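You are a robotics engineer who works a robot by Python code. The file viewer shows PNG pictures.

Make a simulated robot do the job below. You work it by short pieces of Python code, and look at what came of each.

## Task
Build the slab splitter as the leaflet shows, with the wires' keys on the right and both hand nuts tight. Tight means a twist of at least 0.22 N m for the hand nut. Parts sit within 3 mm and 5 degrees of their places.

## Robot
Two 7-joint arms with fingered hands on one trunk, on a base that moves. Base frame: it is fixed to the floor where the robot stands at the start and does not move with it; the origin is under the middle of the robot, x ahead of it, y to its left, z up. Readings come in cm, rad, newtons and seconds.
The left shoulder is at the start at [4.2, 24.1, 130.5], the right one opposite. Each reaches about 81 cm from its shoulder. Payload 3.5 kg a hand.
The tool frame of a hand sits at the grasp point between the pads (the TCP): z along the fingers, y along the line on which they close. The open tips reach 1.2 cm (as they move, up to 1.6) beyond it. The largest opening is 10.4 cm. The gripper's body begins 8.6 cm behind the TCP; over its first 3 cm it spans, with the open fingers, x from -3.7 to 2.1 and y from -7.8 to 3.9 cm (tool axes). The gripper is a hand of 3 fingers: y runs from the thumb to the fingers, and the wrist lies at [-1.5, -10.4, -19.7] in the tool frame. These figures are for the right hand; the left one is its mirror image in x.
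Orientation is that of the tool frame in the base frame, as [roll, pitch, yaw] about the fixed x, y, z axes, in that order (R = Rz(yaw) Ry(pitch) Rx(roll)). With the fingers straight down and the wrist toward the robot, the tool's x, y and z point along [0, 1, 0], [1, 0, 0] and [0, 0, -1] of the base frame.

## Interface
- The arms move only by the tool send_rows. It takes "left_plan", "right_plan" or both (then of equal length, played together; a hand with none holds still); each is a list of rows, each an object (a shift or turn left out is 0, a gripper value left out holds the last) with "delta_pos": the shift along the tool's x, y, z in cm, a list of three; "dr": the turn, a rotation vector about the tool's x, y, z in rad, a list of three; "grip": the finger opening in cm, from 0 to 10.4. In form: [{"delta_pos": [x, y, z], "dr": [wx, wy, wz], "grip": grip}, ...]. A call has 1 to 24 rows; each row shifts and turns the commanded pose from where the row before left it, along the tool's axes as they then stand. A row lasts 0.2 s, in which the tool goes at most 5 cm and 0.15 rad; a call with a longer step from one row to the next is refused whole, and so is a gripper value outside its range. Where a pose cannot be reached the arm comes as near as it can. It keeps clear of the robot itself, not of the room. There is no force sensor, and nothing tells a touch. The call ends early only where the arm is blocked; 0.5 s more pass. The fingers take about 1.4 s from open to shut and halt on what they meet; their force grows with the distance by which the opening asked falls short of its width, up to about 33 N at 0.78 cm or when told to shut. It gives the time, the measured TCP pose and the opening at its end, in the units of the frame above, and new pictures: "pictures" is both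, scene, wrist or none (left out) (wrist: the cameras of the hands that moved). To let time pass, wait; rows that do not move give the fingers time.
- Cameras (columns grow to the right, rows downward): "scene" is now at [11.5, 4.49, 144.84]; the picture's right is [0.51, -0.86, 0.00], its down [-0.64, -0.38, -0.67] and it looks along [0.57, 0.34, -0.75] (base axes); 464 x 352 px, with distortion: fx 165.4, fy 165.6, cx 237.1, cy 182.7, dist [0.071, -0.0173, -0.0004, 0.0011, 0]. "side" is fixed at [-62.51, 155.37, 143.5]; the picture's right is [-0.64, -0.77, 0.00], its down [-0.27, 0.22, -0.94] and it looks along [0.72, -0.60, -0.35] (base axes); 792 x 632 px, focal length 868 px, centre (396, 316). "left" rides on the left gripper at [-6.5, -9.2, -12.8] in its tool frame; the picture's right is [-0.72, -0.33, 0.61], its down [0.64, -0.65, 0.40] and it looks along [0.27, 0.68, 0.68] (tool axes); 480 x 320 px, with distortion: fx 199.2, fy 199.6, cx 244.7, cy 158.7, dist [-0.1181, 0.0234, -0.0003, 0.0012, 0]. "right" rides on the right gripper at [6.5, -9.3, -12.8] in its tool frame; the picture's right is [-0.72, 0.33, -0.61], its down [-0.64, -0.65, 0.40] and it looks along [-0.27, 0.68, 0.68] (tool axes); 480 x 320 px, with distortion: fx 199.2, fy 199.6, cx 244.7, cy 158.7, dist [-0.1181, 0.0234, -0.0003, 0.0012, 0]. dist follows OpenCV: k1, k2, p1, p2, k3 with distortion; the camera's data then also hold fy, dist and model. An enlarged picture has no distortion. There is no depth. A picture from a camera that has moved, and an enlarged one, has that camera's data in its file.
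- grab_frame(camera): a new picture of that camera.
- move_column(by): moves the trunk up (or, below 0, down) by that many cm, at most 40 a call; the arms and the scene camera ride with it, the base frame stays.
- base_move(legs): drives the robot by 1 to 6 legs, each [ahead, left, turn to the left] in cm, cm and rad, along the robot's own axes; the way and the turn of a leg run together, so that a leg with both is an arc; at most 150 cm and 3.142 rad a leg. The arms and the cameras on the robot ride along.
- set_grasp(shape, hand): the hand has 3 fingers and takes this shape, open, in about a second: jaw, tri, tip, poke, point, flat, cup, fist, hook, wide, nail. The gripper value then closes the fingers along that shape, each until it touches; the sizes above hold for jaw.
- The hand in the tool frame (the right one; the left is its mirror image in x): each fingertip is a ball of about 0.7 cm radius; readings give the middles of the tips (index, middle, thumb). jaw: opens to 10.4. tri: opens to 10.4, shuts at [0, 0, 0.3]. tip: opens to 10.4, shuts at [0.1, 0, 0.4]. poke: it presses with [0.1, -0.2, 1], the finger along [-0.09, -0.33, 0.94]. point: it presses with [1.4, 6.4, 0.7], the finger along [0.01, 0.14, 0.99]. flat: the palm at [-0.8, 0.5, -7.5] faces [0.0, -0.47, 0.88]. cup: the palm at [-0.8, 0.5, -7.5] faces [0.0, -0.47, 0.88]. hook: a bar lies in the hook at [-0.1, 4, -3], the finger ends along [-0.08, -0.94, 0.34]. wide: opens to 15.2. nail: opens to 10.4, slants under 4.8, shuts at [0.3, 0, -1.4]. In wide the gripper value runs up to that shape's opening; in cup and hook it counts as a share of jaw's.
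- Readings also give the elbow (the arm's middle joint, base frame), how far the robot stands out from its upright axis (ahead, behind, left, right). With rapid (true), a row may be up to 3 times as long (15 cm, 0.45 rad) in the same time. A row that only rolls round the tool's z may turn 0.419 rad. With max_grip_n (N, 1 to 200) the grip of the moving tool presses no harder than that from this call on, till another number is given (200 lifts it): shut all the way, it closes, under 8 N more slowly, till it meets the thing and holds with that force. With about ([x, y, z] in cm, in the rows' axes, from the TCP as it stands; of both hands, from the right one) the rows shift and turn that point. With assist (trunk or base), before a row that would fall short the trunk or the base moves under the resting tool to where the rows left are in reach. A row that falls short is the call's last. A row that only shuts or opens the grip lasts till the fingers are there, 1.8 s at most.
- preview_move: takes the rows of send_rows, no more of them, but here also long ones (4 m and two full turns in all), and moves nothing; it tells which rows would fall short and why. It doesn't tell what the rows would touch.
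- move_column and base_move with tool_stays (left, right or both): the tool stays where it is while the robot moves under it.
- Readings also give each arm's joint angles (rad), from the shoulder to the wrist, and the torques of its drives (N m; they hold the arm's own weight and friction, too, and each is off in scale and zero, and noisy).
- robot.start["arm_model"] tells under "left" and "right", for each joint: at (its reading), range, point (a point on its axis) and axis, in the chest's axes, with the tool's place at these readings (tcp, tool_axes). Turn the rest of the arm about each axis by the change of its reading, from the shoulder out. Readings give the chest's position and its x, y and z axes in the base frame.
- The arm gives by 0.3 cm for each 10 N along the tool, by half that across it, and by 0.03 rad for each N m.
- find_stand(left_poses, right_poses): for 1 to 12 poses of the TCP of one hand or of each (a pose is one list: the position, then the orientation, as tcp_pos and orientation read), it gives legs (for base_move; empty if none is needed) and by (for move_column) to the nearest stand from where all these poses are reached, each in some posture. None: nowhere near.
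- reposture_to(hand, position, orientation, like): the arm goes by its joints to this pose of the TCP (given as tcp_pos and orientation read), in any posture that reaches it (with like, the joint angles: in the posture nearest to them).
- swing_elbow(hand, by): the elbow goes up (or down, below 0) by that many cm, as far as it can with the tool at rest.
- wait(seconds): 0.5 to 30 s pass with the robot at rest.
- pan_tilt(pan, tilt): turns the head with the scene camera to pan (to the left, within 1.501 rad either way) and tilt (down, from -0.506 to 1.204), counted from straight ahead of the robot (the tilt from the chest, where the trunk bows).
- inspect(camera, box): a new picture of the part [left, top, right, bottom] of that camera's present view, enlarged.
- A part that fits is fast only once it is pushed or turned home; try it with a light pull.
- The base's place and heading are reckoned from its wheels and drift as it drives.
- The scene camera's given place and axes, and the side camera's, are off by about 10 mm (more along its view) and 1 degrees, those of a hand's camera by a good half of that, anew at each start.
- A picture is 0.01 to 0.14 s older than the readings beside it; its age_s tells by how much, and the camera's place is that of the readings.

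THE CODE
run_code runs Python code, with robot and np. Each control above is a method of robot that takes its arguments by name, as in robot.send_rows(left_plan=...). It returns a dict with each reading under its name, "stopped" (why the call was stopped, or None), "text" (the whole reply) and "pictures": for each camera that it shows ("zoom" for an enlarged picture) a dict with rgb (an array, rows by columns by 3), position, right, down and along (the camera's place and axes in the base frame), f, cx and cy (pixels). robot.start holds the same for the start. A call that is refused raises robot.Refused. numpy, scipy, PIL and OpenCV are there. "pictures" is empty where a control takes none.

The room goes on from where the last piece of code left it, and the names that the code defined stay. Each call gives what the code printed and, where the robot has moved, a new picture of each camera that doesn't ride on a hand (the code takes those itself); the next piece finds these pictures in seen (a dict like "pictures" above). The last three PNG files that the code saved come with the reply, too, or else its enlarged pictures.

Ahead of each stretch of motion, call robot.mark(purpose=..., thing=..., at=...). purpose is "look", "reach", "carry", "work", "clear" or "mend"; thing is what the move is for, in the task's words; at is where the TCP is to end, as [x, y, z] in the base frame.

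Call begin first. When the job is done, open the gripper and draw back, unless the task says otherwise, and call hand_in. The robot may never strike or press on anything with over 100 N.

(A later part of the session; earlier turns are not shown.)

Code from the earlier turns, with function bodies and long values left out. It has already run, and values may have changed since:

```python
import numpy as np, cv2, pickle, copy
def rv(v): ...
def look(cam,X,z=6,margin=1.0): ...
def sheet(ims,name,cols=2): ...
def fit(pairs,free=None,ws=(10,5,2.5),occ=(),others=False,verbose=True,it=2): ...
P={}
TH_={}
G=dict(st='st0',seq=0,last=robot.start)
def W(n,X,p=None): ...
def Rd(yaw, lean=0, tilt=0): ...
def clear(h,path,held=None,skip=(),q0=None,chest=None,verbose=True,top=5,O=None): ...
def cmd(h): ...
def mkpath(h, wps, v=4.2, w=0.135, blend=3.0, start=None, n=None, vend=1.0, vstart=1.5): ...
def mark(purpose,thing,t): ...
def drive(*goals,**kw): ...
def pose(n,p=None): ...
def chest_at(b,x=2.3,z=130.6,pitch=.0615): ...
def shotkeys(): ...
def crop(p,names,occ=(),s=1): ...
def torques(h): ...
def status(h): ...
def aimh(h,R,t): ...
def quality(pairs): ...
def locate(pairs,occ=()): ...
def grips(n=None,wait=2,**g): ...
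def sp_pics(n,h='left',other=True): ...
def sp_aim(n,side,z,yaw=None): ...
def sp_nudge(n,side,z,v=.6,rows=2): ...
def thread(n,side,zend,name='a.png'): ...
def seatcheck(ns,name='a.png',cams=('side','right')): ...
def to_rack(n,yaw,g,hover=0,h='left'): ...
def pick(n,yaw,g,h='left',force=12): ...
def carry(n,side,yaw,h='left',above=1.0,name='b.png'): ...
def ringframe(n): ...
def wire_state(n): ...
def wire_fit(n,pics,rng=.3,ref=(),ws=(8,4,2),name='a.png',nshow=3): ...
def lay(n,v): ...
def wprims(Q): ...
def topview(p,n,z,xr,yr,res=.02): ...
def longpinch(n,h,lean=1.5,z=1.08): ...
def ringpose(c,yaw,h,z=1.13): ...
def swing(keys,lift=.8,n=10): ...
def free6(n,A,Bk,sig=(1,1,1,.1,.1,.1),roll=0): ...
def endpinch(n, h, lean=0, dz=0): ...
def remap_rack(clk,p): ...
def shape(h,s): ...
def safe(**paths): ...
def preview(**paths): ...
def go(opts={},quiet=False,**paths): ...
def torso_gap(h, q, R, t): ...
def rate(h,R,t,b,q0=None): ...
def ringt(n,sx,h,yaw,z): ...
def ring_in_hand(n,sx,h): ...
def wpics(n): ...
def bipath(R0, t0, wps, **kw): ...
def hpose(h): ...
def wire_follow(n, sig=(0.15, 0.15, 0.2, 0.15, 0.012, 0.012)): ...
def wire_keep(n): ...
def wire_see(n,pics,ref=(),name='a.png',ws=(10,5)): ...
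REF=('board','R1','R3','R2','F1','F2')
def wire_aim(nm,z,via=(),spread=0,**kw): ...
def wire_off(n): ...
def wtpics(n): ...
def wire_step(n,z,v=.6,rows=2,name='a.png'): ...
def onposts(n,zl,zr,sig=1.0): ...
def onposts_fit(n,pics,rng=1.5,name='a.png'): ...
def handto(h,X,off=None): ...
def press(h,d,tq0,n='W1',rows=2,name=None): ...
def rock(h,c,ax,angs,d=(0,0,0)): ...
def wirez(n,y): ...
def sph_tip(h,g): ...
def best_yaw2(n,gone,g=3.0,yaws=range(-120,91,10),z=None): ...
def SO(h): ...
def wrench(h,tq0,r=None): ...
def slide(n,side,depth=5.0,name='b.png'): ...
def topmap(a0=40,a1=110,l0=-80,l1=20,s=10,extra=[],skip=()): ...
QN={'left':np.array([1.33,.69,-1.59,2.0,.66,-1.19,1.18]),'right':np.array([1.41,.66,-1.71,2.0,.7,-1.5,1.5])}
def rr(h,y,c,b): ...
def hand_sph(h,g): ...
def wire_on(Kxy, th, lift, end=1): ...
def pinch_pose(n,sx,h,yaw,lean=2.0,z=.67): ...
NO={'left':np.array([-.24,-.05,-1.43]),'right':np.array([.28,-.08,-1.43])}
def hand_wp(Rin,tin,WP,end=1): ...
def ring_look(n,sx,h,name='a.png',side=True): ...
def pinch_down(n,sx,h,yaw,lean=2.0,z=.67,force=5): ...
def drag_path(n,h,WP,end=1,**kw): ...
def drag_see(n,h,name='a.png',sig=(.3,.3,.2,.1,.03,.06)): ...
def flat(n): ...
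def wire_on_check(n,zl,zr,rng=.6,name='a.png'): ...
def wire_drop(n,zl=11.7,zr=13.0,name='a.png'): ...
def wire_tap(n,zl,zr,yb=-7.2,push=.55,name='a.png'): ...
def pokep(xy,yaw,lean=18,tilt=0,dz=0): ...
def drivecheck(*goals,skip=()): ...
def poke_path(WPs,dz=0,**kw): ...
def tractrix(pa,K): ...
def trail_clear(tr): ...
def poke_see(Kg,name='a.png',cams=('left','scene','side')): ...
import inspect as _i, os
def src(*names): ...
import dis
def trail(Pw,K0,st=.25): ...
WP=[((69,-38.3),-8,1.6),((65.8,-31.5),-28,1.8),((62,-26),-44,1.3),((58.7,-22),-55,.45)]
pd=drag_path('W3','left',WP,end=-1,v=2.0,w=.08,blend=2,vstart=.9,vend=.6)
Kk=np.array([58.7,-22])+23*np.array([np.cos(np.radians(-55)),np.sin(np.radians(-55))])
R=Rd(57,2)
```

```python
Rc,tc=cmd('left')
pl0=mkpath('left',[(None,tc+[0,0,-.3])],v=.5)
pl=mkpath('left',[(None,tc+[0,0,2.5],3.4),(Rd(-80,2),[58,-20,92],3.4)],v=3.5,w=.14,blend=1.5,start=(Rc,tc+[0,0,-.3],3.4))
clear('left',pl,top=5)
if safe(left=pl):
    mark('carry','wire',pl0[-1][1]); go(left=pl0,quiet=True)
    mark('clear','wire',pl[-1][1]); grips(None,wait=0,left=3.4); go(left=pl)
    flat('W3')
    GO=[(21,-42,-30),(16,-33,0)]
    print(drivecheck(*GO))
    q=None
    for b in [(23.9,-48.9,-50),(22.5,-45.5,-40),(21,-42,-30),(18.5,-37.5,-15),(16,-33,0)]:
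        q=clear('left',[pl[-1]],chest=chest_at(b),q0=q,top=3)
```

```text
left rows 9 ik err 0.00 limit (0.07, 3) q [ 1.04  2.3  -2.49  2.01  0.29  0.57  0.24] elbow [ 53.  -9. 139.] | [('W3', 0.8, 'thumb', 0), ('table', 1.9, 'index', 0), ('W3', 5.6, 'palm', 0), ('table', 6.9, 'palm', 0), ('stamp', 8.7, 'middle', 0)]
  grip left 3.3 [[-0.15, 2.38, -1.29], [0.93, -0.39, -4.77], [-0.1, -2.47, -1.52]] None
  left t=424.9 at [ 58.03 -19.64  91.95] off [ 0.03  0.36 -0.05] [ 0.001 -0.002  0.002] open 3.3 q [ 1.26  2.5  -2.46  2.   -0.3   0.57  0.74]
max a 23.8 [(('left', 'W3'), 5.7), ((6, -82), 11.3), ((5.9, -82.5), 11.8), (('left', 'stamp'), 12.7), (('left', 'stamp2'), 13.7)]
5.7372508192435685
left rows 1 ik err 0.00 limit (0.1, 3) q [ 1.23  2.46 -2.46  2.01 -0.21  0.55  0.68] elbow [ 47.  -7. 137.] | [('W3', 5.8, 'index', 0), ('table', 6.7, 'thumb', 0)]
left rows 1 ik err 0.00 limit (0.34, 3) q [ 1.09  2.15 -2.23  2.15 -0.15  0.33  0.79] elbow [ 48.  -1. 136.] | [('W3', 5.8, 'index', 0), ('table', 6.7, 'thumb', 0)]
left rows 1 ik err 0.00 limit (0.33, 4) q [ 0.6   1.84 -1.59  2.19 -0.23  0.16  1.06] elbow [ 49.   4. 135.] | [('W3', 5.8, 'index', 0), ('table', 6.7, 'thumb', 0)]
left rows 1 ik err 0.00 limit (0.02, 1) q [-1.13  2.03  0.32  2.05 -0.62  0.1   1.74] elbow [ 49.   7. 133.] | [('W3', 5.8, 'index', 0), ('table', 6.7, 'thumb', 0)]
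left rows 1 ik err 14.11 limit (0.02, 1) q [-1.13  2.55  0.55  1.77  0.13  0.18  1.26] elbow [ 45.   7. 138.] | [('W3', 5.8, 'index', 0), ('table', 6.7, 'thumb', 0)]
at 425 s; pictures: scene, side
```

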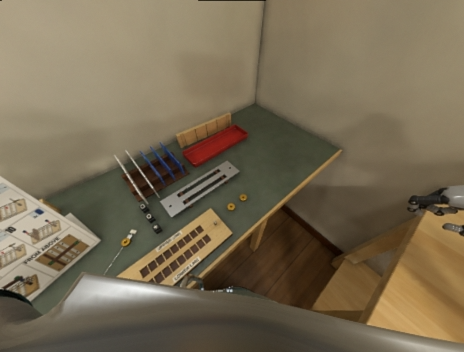

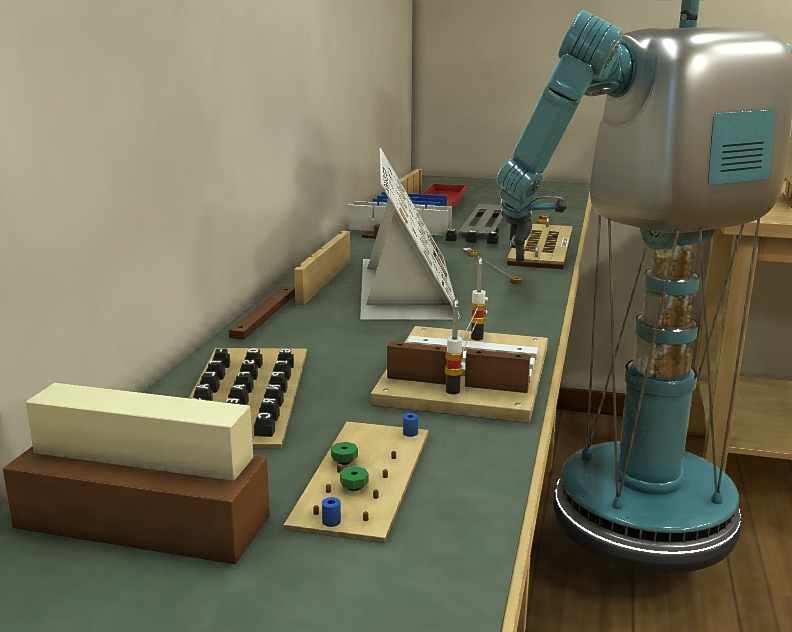

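```python
Rc,tc=cmd('left')
for b in [(21,-42,-30),(18.5,-37.5,-15),(16,-33,0)]:
    r=rate('left',Rc,tc,b); print(b,r[0].round(2),round(r[1],2),round(r[2],2),r[3],round(r[4],1),r[5].round(0))
mark('reach','wire',tc); r=drive(*GO,tool_stays='left'); status('left'); status('right')
```

```text
(21, -42, -30) [ 0.01  1.87 -1.13  2.19  0.8   0.21  0.1 ] 0.0 0.33 4 22.4 [ 53.   1. 137.]
(18.5, -37.5, -15) [ 1.15  1.37 -1.74  2.05  1.64 -0.46 -0.71] 0.0 0.46 4 21.1 [ 44.  11. 126.]
(16, -33, 0) [ 1.25  0.83 -1.69  1.74  1.67 -0.63 -0.69] 0.0 0.78 4 22.1 [ 41.  11. 122.]
base [ 20.772 -41.142  -0.449] None []
  left t=429.6 at [ 58.   -19.86  91.92] off [0. 0. 0.] [0. 0. 0.] open 3.3 q [ 0.22  1.74 -1.13  2.17 -0.8   0.14  1.69]
  right t=429.6 at [ 35.35 -90.57 108.1 ] off [0. 0. 0.] [0. 0. 0.] open 3.57 q [ 1.89  1.7  -1.91  2.    2.   -1.06 -0.9 ]
at 430 s; pictures: scene, side
```

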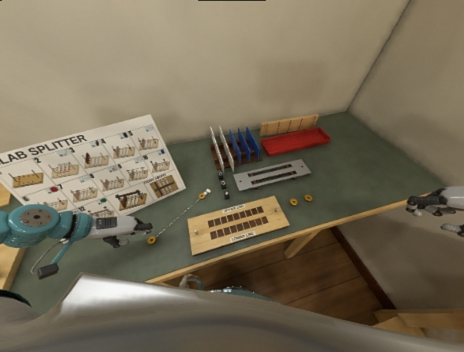

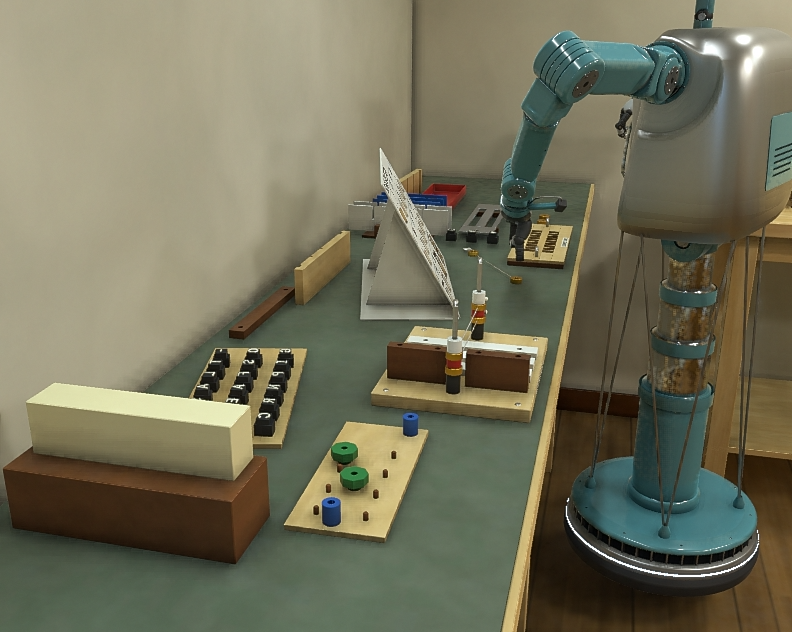

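```python
print(r['text'][:1500])
print({k:r[k] for k in r if k not in robot.start and k!='pictures'})
```

```text
time_s: 429.6
left_tcp_pos: [57.75, 19.74, 91.98]
left_orientation: [3.109, 0.004, 0.819]
left_opening: 3.3
left_shape: nail
left_fingertips: [[-0.15, 2.38, -1.29], [0.96, -0.43, -4.73], [-0.1, -2.47, -1.52]]
left_joint angles: [0.225, 1.742, -1.126, 2.175, -0.801, 0.145, 1.691]
left_joint torques: [3.16, 9.91, 2.18, 1.64, 0.16, -0.08, -0.04]
left_elbow: [34.89, 34.76, 133.54]
right_tcp_pos: [81.99, -50.44, 107.92]
right_orientation: [3.137, 0.002, 2.832]
right_opening: 3.57
right_shape: nail
right_fingertips: [[0.3, 2.58, -1.36], [-0.92, -0.41, -4.7], [0.27, -2.53, -1.47]]
right_joint angles: [1.894, 1.695, -1.908, 1.997, 2.004, -1.065, -0.901]
right_joint torques: [5.6, -1.62, 5.29, -0.55, 0.63, 0.17, -0.05]
right_elbow: [54.32, -71.6, 129.53]
trunk travel left (down, up): [-40.1, 35.3]
robot x, y, heading: [40.58, -19.69, 0.194]
stands out: [38.5, 24.0, 60.6, 60.3]
chest position: [42.58, -18.79, 130.62]
chest axes: [[0.979, 0.1948, -0.0607], [-0.1952, 0.9808, 0.0003], [0.0595, 0.0115, 0.9982]]
head pan, tilt: [0.152, 0.918]
cut short: leg 2
{'cut short': 'leg 2'}
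at 430 s; pictures: none, as the robot has not moved
```

```python
pl=mkpath('left',[(Rd(-12,2),[58.8,-21.5,90.5])],v=3.5,w=.14); q=clear('left',pl,top=4)
for b in [(20.8,-41.1,-25.7),(19.5,-39,-19),(18.3,-37,-12),(17,-35,-6),(16,-33,0)]: q=clear('left',[pl[-1]],chest=chest_at(b),q0=q,top=3)
if safe(left=pl):
    mark('reach','wire',pl[-1][1])
    if go(left=pl):
        print(drivecheck((16,-33,0)))
```

```text
left rows 10 ik err 0.00 limit (0.04, 4) q [ 0.01  1.48 -1.03  2.47 -0.2  -1.12  1.83] elbow [ 49.   6. 125.] | [('W3', 4.4, 'thumb', 9), ('table', 5.2, 'thumb', 9)]
left rows 1 ik err 0.00 limit (0.05, 4) q [ 0.    1.51 -1.03  2.47 -0.22 -1.11  1.85] elbow [ 49.   5. 126.] | [('W3', 4.4, 'thumb', 0), ('table', 5.2, 'thumb', 0)]
left rows 1 ik err 0.00 limit (0.12, 4) q [ 0.15  1.27 -0.94  2.39  0.   -1.15  1.49] elbow [ 43.   8. 120.] | [('W3', 4.4, 'thumb', 0), ('table', 5.2, 'thumb', 0)]
left rows 1 ik err 0.00 limit (0.23, 4) q [ 0.32  1.02 -0.95  2.28  0.13 -1.22  1.21] elbow [ 39.   8. 114.] | [('W3', 4.4, 'thumb', 0), ('table', 5.2, 'thumb', 0)]
left rows 1 ik err 0.00 limit (0.36, 4) q [ 0.46  0.81 -0.99  2.16  0.18 -1.26  1.05] elbow [ 36.   7. 110.] | [('W3', 4.4, 'thumb', 0), ('table', 5.2, 'thumb', 0)]
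left rows 1 ik err 0.00 limit (0.5, 4) q [ 0.57  0.62 -1.05  2.02  0.2  -1.28  0.95] elbow [ 34.   6. 108.] | [('W3', 4.4, 'thumb', 0), ('table', 5.2, 'thumb', 0)]
  left t=432.5 at [ 58.86 -21.5   90.52] off [ 0.06 -0.    0.02] [-0.001  0.006 -0.002] open 3.3 q [-0.13  1.47 -0.88  2.46 -0.18 -1.11  1.8 ]
max a 20.7 [(('left', 'W3'), 4.3), (('left', 'leaflet'), 12.3), (('left', 'stamp'), 13.1), (('left', 'board'), 14.0), (('left', 'stamp2'), 15.4)]
4.340982615262165
at 433 s; pictures: scene, side
```

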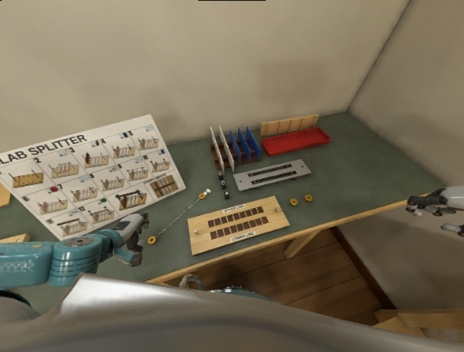

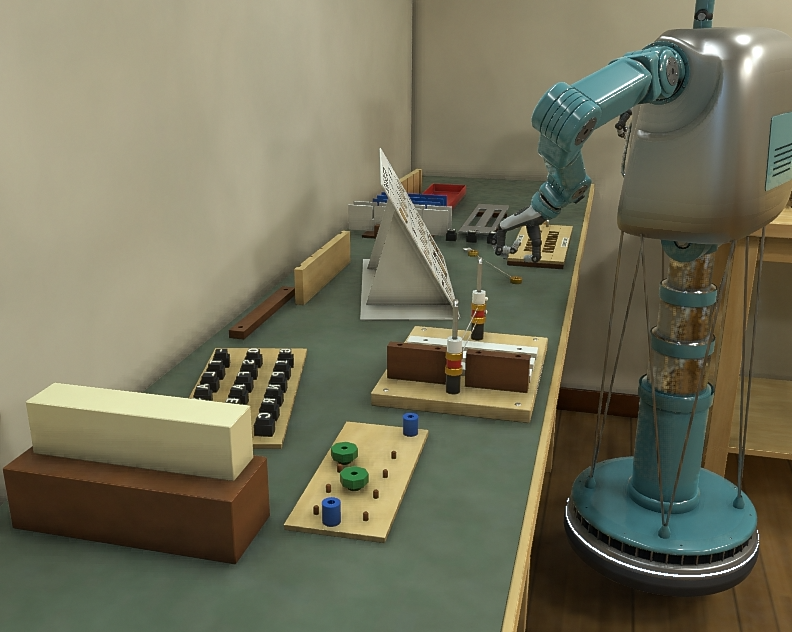

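```python
mark('reach','wire',cmd('left')[1]); r=drive((16,-33,0),tool_stays='left'); print(r.get('cut short')); status('left'); status('right')
A,K=W('W3',[-11.5,0,.5]),W('W3',[11.5,0,.5])
pics=[look('left',A,3),look('scene',K,6),look('side',A),look('side',K),look('scene',A,6),look('right',K,3)]
sheet([crop(p,['W3'],['W3']) for p in pics],'a.png',3)
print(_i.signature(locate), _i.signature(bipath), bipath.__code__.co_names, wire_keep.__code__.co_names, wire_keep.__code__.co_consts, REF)
```

```text
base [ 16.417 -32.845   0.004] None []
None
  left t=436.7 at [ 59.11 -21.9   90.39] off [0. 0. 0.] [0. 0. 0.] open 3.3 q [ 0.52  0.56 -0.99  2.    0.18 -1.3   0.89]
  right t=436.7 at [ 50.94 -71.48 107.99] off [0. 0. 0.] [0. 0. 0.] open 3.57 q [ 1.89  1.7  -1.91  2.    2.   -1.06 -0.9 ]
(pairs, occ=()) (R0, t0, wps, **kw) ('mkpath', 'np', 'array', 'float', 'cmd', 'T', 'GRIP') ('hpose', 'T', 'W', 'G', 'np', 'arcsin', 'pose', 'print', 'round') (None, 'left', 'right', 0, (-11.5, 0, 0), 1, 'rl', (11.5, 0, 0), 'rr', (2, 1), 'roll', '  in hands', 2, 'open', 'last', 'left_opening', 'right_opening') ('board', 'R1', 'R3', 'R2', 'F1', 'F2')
at 437 s; pictures: scene, side, a.png
```

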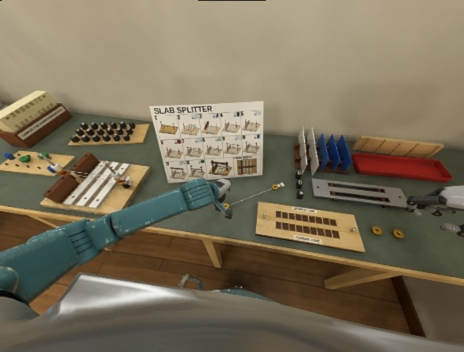

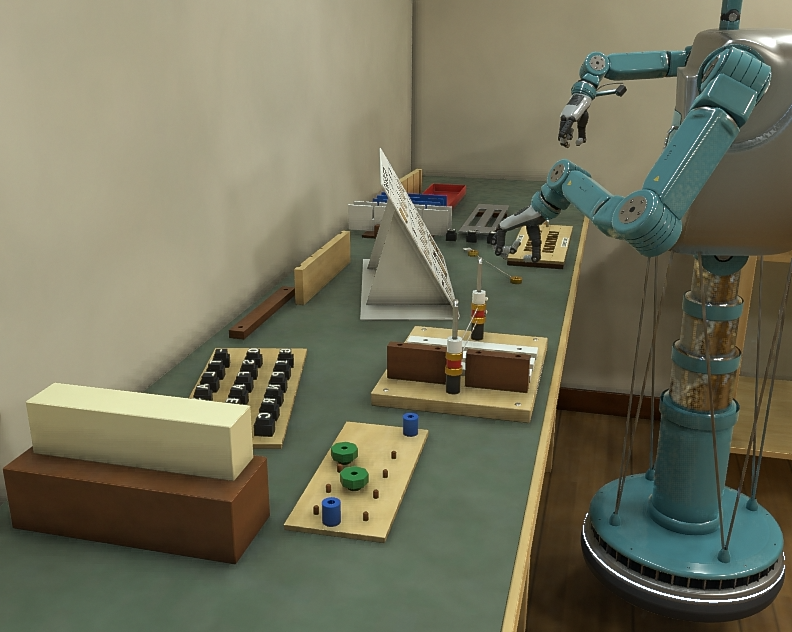

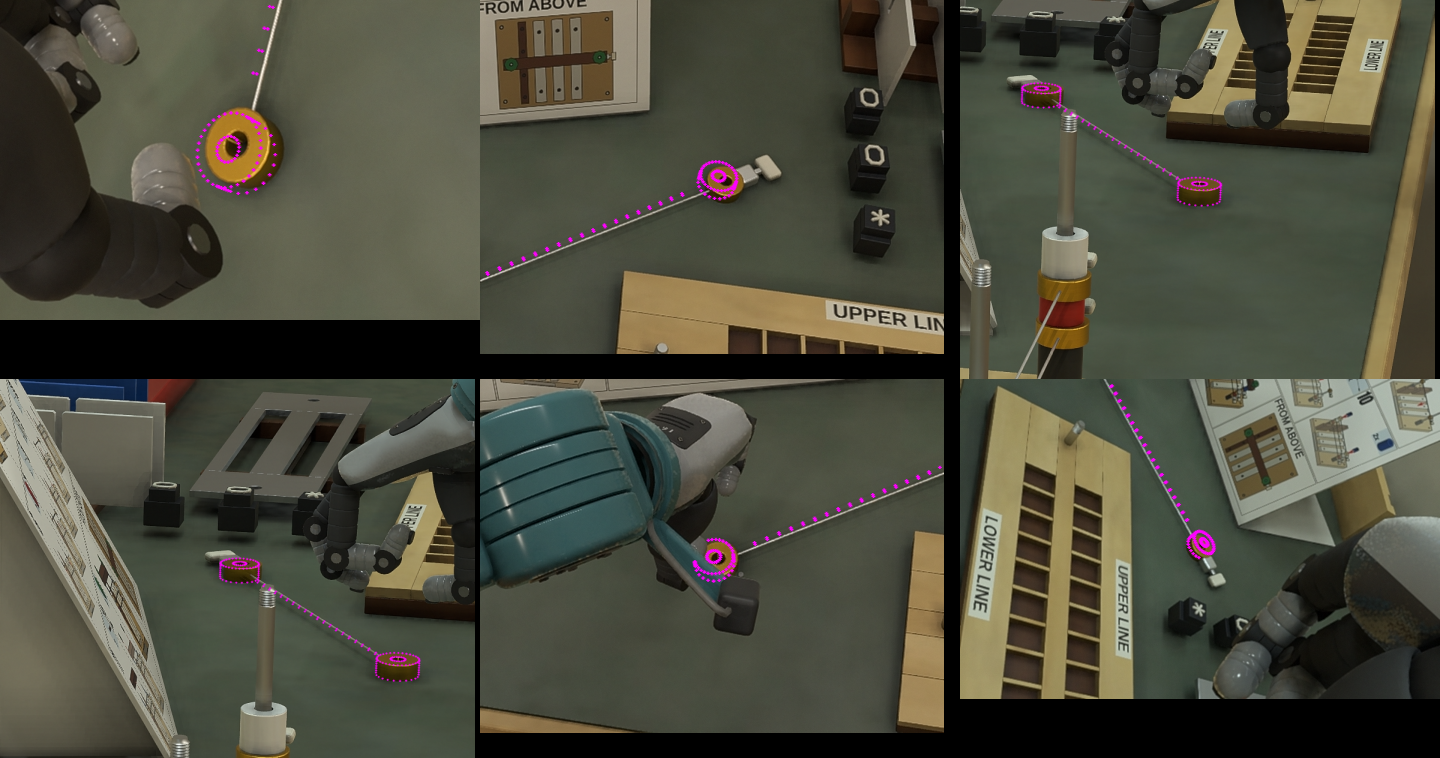

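```python
flat('W3'); k=TH_['W3']['k']; prs=[('W3',p) for p in pics]
fit(prs,[k,G['st']]+shotkeys()[1:],ws=(14,8,4,2),occ=['W3'],verbose=False); quality(prs); A,K=wire_state('W3'); print(P[G['st']])
th=np.degrees(np.arctan2(*(K-A)[1::-1])); yl,yr=th+90-20,th+90+22; print(yl,yr)
Rl,tl=pinch_pose('W3',-1,'left',yl,2,.67); Rr,tr_=pinch_pose('W3',1,'right',yr,2,.67)
pr=mkpath('right',[(Rd(yr,2),tr_+[-3,-6,10],3.4),(Rr,tr_+[0,0,4.6],3.4),(Rr,tr_+[0,0,3.4],3.4,1.5)],v=4.2,blend=3)
pl=mkpath('left',[(Rl,tl+[0,0,2.2],3.4)],n=len(pr))
clear('left',pl,top=4); clear('right',pr,top=5)
if safe(left=pl,right=pr):
    mark('reach','wire',tl)
    if go(left=pl,right=pr):
        pics=wpics('W3'); prs=[('W3',p) for p in pics]; flat('W3'); k=TH_['W3']['k']
        fit(prs,[k]+shotkeys()[1:],ws=(14,8,4,2),occ=['W3'],verbose=False); quality(prs); A,K=wire_state('W3'); ring_in_hand('W3',-1,'left'); ring_in_hand('W3',1,'right')
        sheet([crop(p,['W3'],['W3']) for p in pics],'a.png',3)
```

```text
fit W3/le 79:0.17 W3/sc 111:0.23 W3/si 191:0.34 W3/si 191:0.31 W3/sc 95:0.23 W3/ri 107:0.31
  W3 plain [ 58.81 -21.91  86.  ] keyed [ 71.46 -41.12  86.  ] pitch 0.0 roll 0.0 yaw -56.6 k [ 65.134 -31.514  -0.989]
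[-0.237 -0.896 -0.014]
13.36018654132598 55.36018654132598
left rows 13 ik err 0.00 limit (0.48, 6) q [ 0.38  0.35 -0.93  1.89 -0.16 -1.52  1.17] elbow [ 31.  -0. 104.] | [('W3', 1.5, 'thumb', 12), ('table', 2.1, 'thumb', 12), ('W3', 6.2, 'palm', 12), ('table', 7.2, 'palm', 12)]
right rows 13 ik err 0.00 limit (0.51, 4) q [ 1.06  0.45 -1.36  1.17  1.36 -0.68 -0.37] elbow [ 45. -67. 116.] | [('W3', 2.5, 'thumb', 12), ('table', 3.3, 'thumb', 12), ('type', 3.7, 'thumb', 12), ('leaflet', 5.6, 'index', 12), ('stamp', 6.4, 'thumb', 12)]
  left t=439.9 at [ 58.76 -21.69  87.49] off [-0.09 -0.04  0.05] [-0.005  0.003 -0.   ] open 3.3 q [ 0.42  0.37 -0.97  1.88 -0.13 -1.53  1.22]
  right t=439.9 at [ 71.65 -41.21  88.58] off [-0.11 -0.04 -0.07] [-0.001  0.002 -0.001] open 3.45 q [ 1.38  0.43 -1.95  1.17  1.82 -0.38 -0.4 ]
  fit W3/le 68:0.19 W3/ri 72:0.22 W3/si 185:0.37 W3/si 185:0.34 W3/sc 32:0.08 W3/sc 110:0.22
  W3 plain [ 58.81 -21.91  86.  ] keyed [ 71.46 -41.12  86.  ] pitch 0.0 roll 0.0 yaw -56.6 k [ 65.135 -31.514  -0.989]
   left ring [-0.26 -0.12  1.01] tips mid [-0.12 -0.05 -1.4 ] open 3.3 TCPw [ 58.84 -21.64  87.51] cmd [ 58.85 -21.65  87.44]
   right ring [ 0.18 -0.12  2.06] tips mid [ 0.22  0.04 -1.45] open 3.45 TCPw [ 71.64 -41.18  88.57] cmd [ 71.76 -41.17  88.64]
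at 440 s; pictures: scene, side, a.png
```

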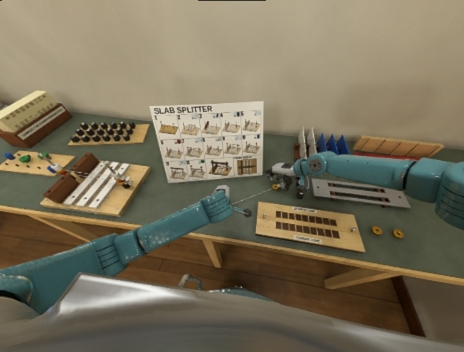

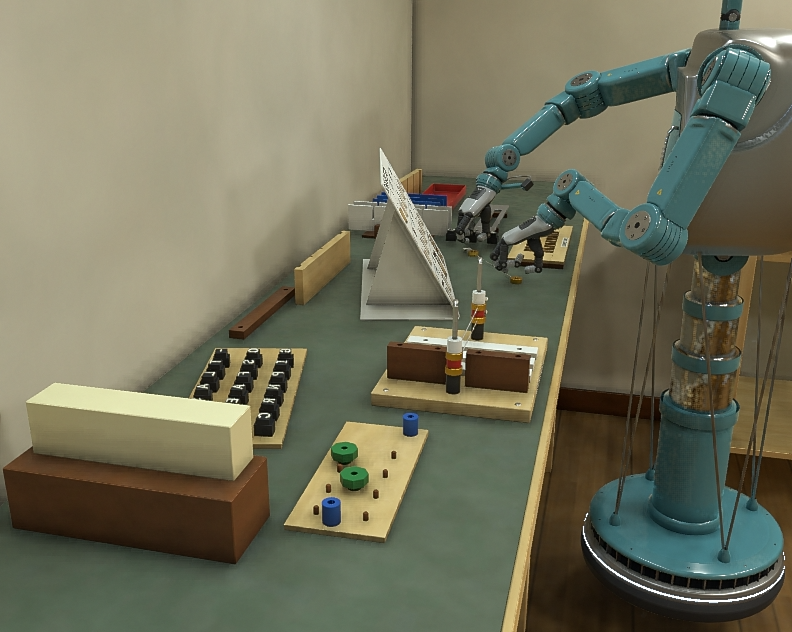

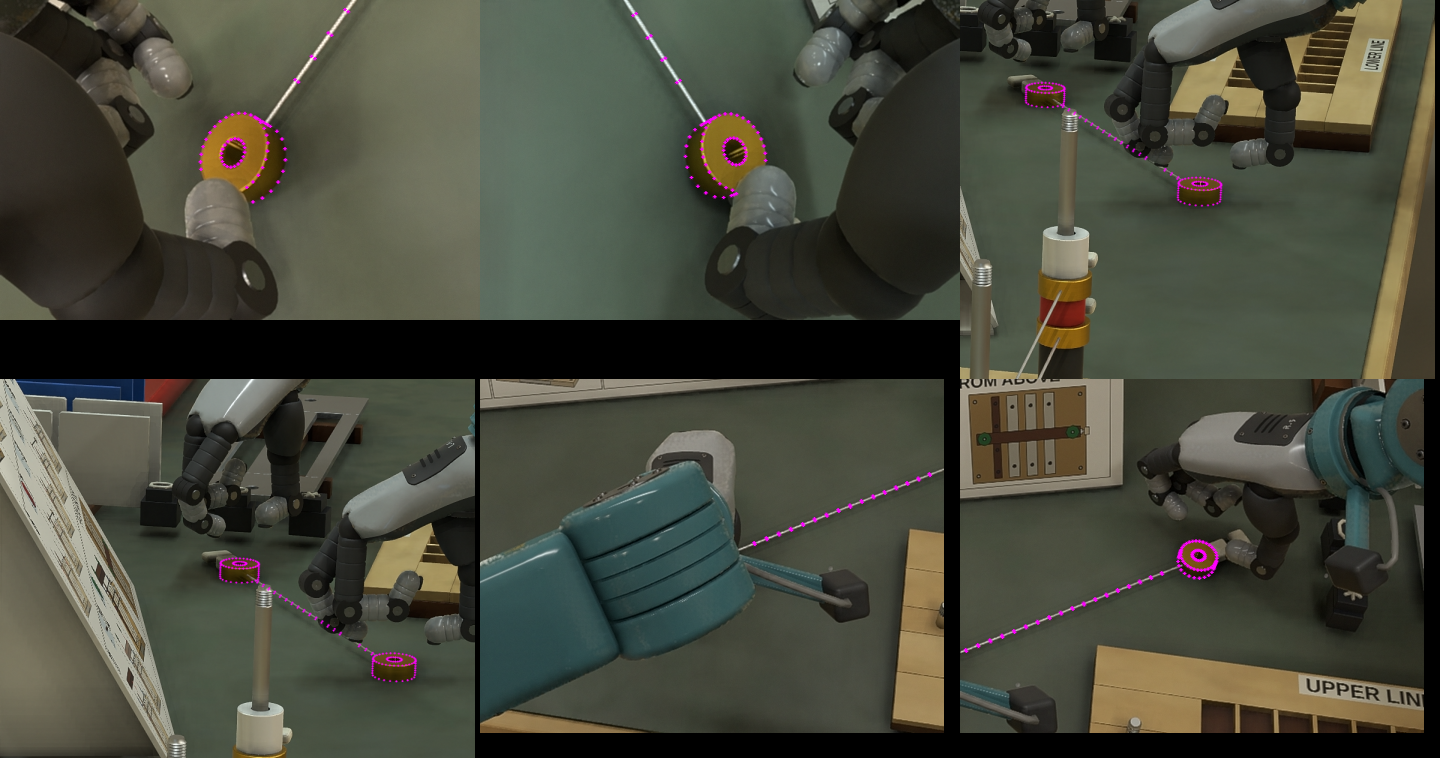

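```python
pinch_down('W3',-1,'left',yl,2,.64,5)
pics=wpics('W3'); prs=[('W3',p) for p in pics]; flat('W3'); k=TH_['W3']['k']
fit(prs,[k]+shotkeys()[1:],ws=(8,4,2),occ=['W3'],verbose=False); quality(prs); A,K=wire_state('W3'); ring_in_hand('W3',-1,'left')
Rw,tw=pose('W3'); Q=rv(Rw[:,1]*np.radians(7)); piv=W('W3',[15.7,0,.19]); 
# pivot: ring's rim first, then the paddle tip
piv2=W('W3',[15.7,0,0]); 
Rh,th_=hpose('left'); G['in']=(Rh.T@Rw,Rh.T@(tw-th_))
new=lambda X: piv2+Q@(X-piv)
print(new(W('W3',[-11.5,0,0])),new(W('W3',[11.5,0,0])),new(W('W3',[12.8,0,0])))
```

```text
left t=441.0 at [ 58.88 -21.64  85.29] off [0.01 0.03 0.14] [0.001 0.005 0.001] open 3.39 q [ 0.4   0.36 -0.98  1.82 -0.16 -1.47  1.24]
  force [-0.7  0.6  4. ] [[-0.26, 2.41, -1.44], [0.96, -0.43, -4.73], [-0.1, -2.47, -1.52]]
  grip left 2.01 [[-0.28, 1.71, -1.36], [0.85, -0.36, -5.29], [-0.22, -1.81, -1.52]] None
  force [-1.4  0.1  3. ]
  fit W3/le 57:0.14 W3/ri 72:0.20 W3/si 147:0.38 W3/si 147:0.37 W3/sc 33:0.11 W3/sc 110:0.18
  W3 plain [ 58.72 -21.94  86.  ] keyed [ 71.45 -41.09  86.  ] pitch 0.0 roll 0.0 yaw -56.4 k [ 65.086 -31.514  -0.984]
   left ring [-0.32 -0.12 -1.26] tips mid [-0.25 -0.05 -1.44] open 2.01 TCPw [ 58.8  -21.58  85.25] cmd [ 58.87 -21.67  85.14]
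[ 58.82  -22.086  89.125] [ 71.456 -41.099  86.322] [ 72.17  -42.174  86.164]
at 442 s; pictures: scene, side, 1844_zoom.png, 1845_zoom.png, 1846_zoom.png
```

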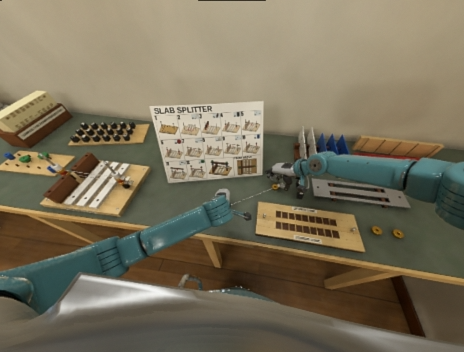

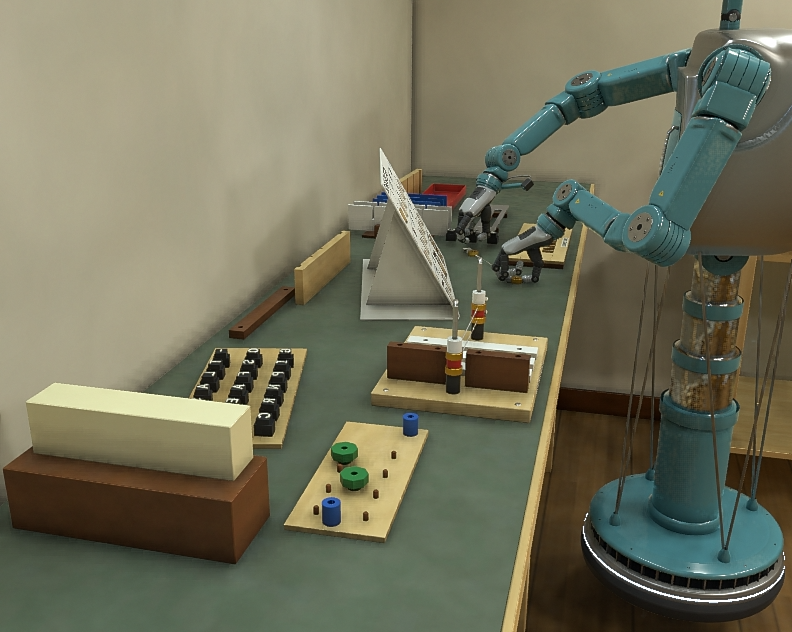

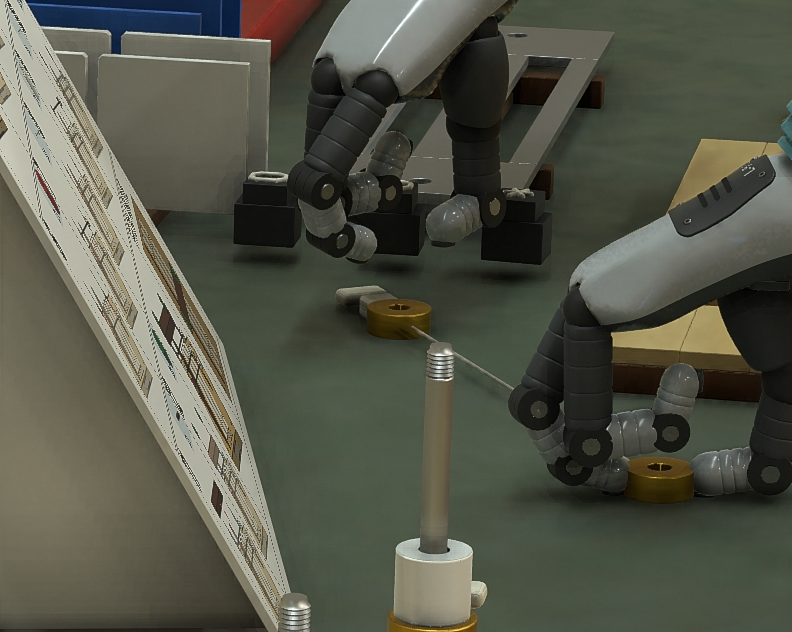

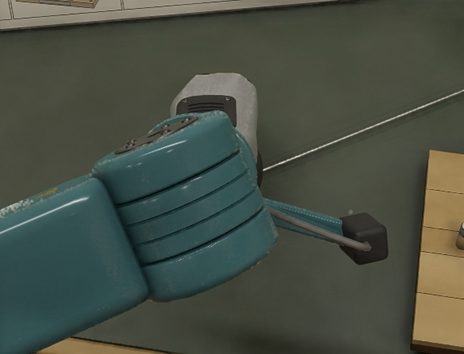

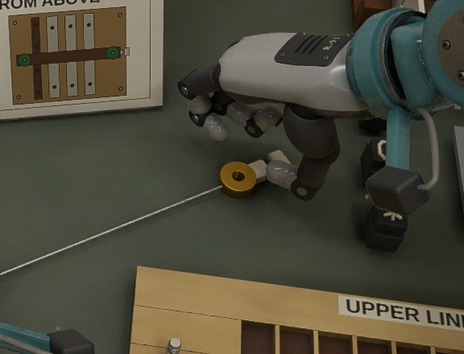

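```python
Rc,tc=cmd('left'); off=tc-th_
pl=mkpath('left',[(Q@Rc,new(th_)+off*[1,1,0])],v=.8,w=.04,vstart=.5,vend=.6)
Rr=Q@Rd(yr,2); cK=new(W('W3',[11.5,0,.5])); Rrh,trh=aimh('right',Rr,cK+[0,0,1.7]-Rr@NO['right'])
pr=mkpath('right',[(Rrh,trh)],n=len(pl))
mark('carry','wire',pl[-1][1]); go(left=pl,right=pr)
A,K=new(W('W3',[-11.5,0,0])),new(W('W3',[11.5,0,0])); free6('W3',A,K,(.2,.2,.15,.05,.02,.02),0); k=TH_['W3']['k']
pics=wpics('W3'); prs=[('W3',p) for p in pics]
fit(prs,[k]+shotkeys()[1:],ws=(14,8,4,2),occ=['W3'],verbose=False); quality(prs); A,K=wire_state('W3'); ring_in_hand('W3',-1,'left'); ring_in_hand('W3',1,'right'); print(NO)
sheet([crop(p,['W3'],['W3']) for p in pics],'a.png',3)
```

```text
left t=444.0 at [ 58.87 -21.71  88.47] off [-0.04  0.03  0.05] [-0.002  0.     0.   ] open 1.97 q [ 0.49  0.31 -1.    1.84 -0.11 -1.68  1.15]
  right t=444.0 at [ 71.7  -41.04  87.04] off [-0.15 -0.   -0.06] [ 0.    -0.001 -0.004] open 3.45 q [ 1.21  0.42 -1.72  1.01  2.02 -0.5  -0.72]
  fit W3/le 56:0.17 W3/ri 64:0.23 W3/si 154:0.25 W3/si 154:0.27 W3/sc 24:0.09 W3/sc 108:0.20
  W3 plain [ 58.85 -22.13  89.09] keyed [ 71.5  -41.14  86.33] pitch -6.9 roll 0.7 yaw -56.4 k [ 0.041 -0.046 -0.014  0.012 -0.002  0.001]
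   left ring [-0.31 -0.06 -1.15] tips mid [-0.25 -0.05 -1.44] open 1.97 TCPw [ 58.84 -21.74  88.48] cmd [ 58.92 -21.74  88.41]
   right ring [-0.02 -0.3   0.2 ] tips mid [ 0.22  0.04 -1.45] open 3.45 TCPw [ 71.7  -40.96  87.05] cmd [ 71.85 -41.04  87.11]
{'left': array([-0.24, -0.05, -1.43]), 'right': array([ 0.28, -0.08, -1.43])}
at 444 s; pictures: scene, side, a.png
```

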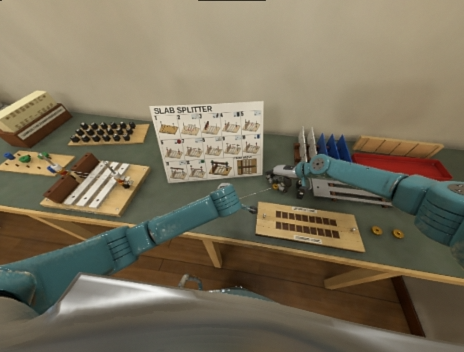

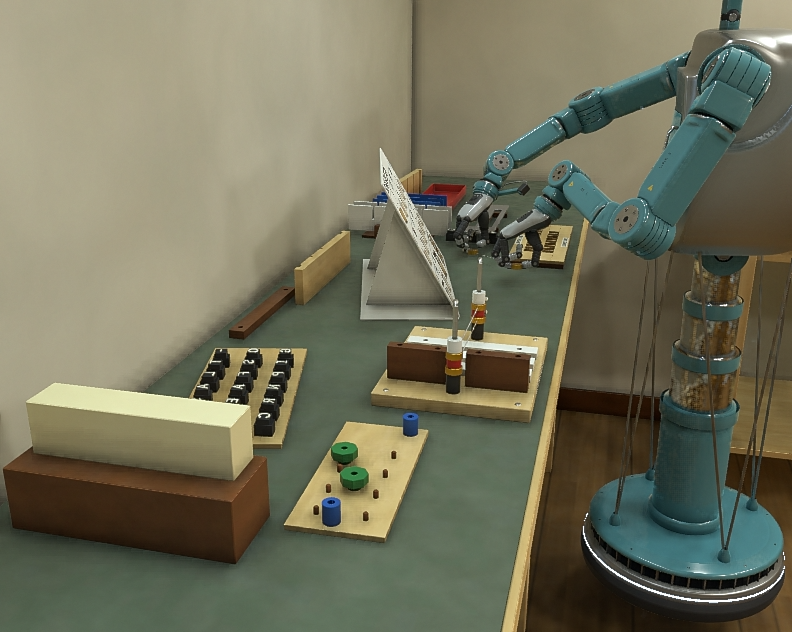

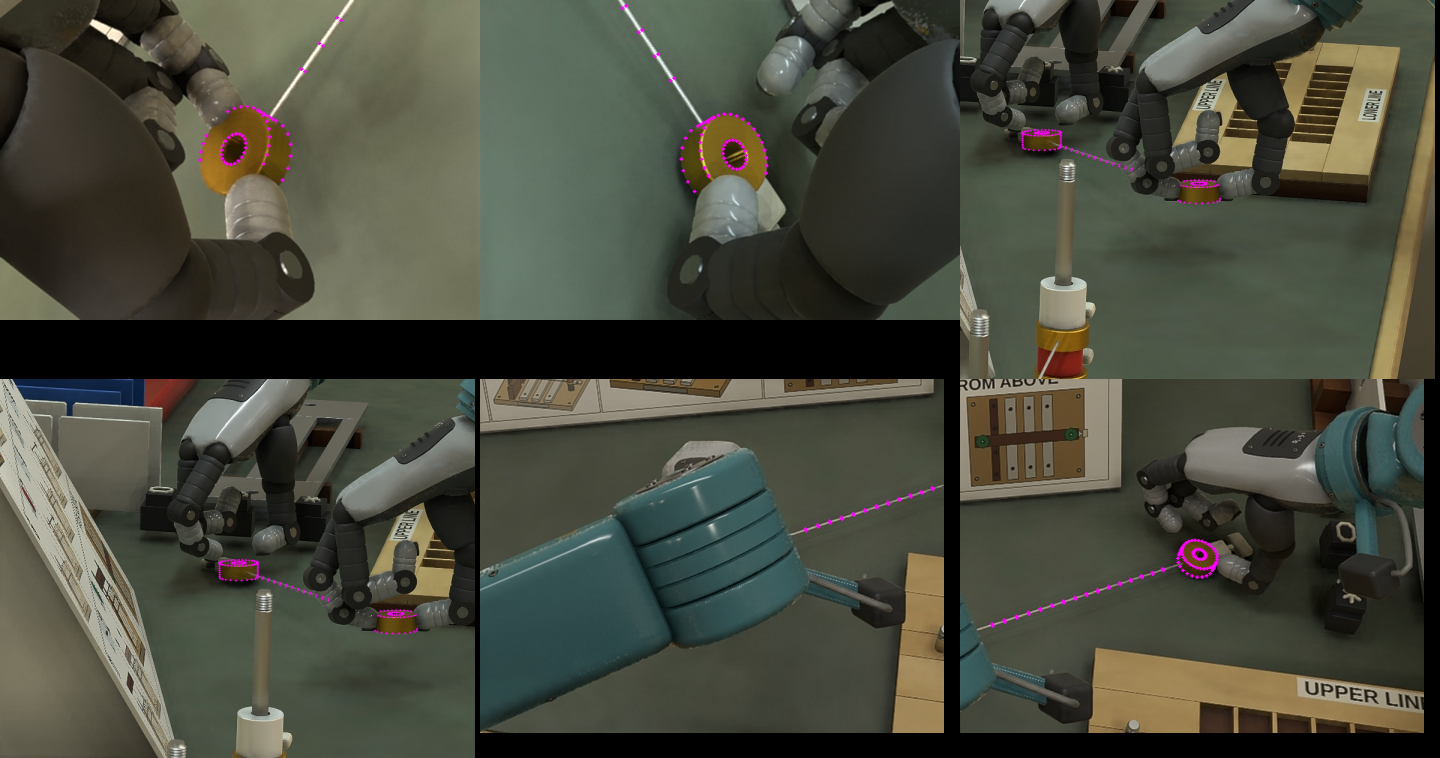

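```python
cK=W('W3',[11.5,0,.5]); Rrh,trh=aimh('right',Rr,cK+[0,0,-.02]-Rr@NO['right']); tq=torques('right')
mark('reach','wire',trh); go(right=mkpath('right',[(Rrh,trh)],v=1.0,vend=.7)); print(wrench('right',tq).round(1))
grips(5,wait=2,right=0); print(wrench('right',tq).round(1))
pics=wpics('W3'); prs=[('W3',p) for p in pics]; A,K=W('W3',[-11.5,0,0]),W('W3',[11.5,0,0]); free6('W3',A,K,(.2,.2,.15,.05,.02,.02),0); k=TH_['W3']['k']
fit(prs,[k]+shotkeys()[1:],ws=(8,4,2),occ=['W3'],verbose=False); quality(prs); A,K=wire_state('W3'); ring_in_hand('W3',-1,'left'); ring_in_hand('W3',1,'right'); wire_keep('W3')
sheet([crop(p,['W3'],['W3']) for p in pics],'a.png',3)
dis.dis(bipath)
```

```text
right t=444.7 at [ 71.85 -41.06  85.43] off [-0.05  0.12  0.01] [-0.     0.002 -0.005] open 3.45 q [ 1.17  0.38 -1.67  0.92  2.04 -0.52 -0.79]
[ 0.3 -0.1  1.9]
  grip right 1.82 [[0.3, 1.53, -1.39], [-0.87, -0.28, -5.69], [0.23, -1.81, -1.58]] None
[-0.3 -1.9  2.5]
  fit W3/le 56:0.21 W3/ri 57:0.32 W3/si 128:0.27 W3/si 125:0.27 W3/sc 24:0.09 W3/sc 84:0.19
  W3 plain [ 58.87 -22.1   89.09] keyed [ 71.54 -41.1   86.32] pitch -6.9 roll 0.7 yaw -56.3 k [ 0.026  0.038 -0.003  0.013 -0.     0.001]
   left ring [-0.31 -0.07 -1.16] tips mid [-0.25 -0.05 -1.44] open 1.97 TCPw [ 58.85 -21.72  88.47] cmd [ 58.92 -21.74  88.41]
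   right ring [ 0.31 -0.1  -1.39] tips mid [ 0.26 -0.14 -1.48] open 1.82 TCPw [ 71.81 -41.06  85.42] cmd [ 71.89 -41.18  85.42]
  in hands [-0.31 -0.08 -0.66] [ 0.3  -0.11 -0.89] open 1.97 1.82
   2           RESUME                   0

   4           LOAD_GLOBAL              1 (mkpath + NULL)
               LOAD_CONST               1 ('left')
               LOAD_FAST                2 (wps)
               BUILD_TUPLE              2
               LOAD_CONST               2 ('start')
               LOAD_FAST                0 (R0)
               LOAD_GLOBAL              2 (np)
               LOAD_ATTR                5 (array + NULL|self)
               LOAD_FAST                1 (t0)
               LOAD_GLOBAL              6 (float)
               CALL                     2
               LOAD_CONST               3 (0)
               BUILD_TUPLE              3
               BUILD_MAP                1
               LOAD_FAST                3 (kw)
               DICT_MERGE               1
               CALL_FUNCTION_EX         1
               STORE_FAST               4 (pa)
               BUILD_MAP                0
               STORE_FAST               5 (out)

   5           LOAD_CONST               4 (('left', 'right'))
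               GET_ITER
       L1:     FOR_ITER                89 (to L6)
               STORE_FAST               6 (h)

   6           LOAD_GLOBAL              9 (cmd + NULL)
               LOAD_FAST                6 (h)
               CALL                     1
               UNPACK_SEQUENCE          2
               STORE_FAST_STORE_FAST  120 (R, t)
               LOAD_FAST                4 (pa)
               GET_ITER
               LOAD_FAST_AND_CLEAR      9 (Q)
               LOAD_FAST_AND_CLEAR     10 (x)
               LOAD_FAST_AND_CLEAR     11 (_)
               SWAP                     4
       L2:     BUILD_LIST               0
               SWAP                     2
               GET_ITER
       L3:     FOR_ITER                53 (to L4)
               UNPACK_SEQUENCE          3
               STORE_FAST_STORE_FAST  154 (Q, x)
               STORE_FAST_LOAD_FAST   185 (_, Q)
               LOAD_FAST                0 (R0)
               LOAD_ATTR               10 (T)
               BINARY_OP                4 (@)
               LOAD_FAST                7 (R)
               BINARY_OP                4 (@)
               LOAD_FAST_LOAD_FAST    144 (Q, R0)
               LOAD_ATTR               10 (T)
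               BINARY_OP                4 (@)
               LOAD_FAST_LOAD_FAST    129 (t, t0)
               BINARY_OP               10 (-)
               BINARY_OP                4 (@)
               LOAD_FAST               10 (x)
               BINARY_OP                0 (+)
               LOAD_GLOBAL             12 (GRIP)
               LOAD_FAST                6 (h)
               BINARY_SUBSCR
               BUILD_TUPLE              3
               LIST_APPEND              2
               JUMP_BACKWARD           55 (to L3)
       L4:     END_FOR
               POP_TOP
       L5:     SWAP                     4
               STORE_FAST              11 (_)
               STORE_FAST              10 (x)
               STORE_FAST               9 (Q)
               LOAD_FAST_LOAD_FAST     86 (out, h)
               STORE_SUBSCR
               JUMP_BACKWARD           91 (to L1)

   5   L6:     END_FOR
               POP_TOP

   7           LOAD_FAST                5 (out)
               RETURN_VALUE

  --   L7:     SWAP                     2
               POP_TOP

   6           SWAP                     4
               STORE_FAST              11 (_)
               STORE_FAST              10 (x)
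               STORE_FAST               9 (Q)
               RERAISE                  0
ExceptionTable:
  L2 to L5 -> L7 [5]
at 447 s; pictures: scene, side, a.png
```

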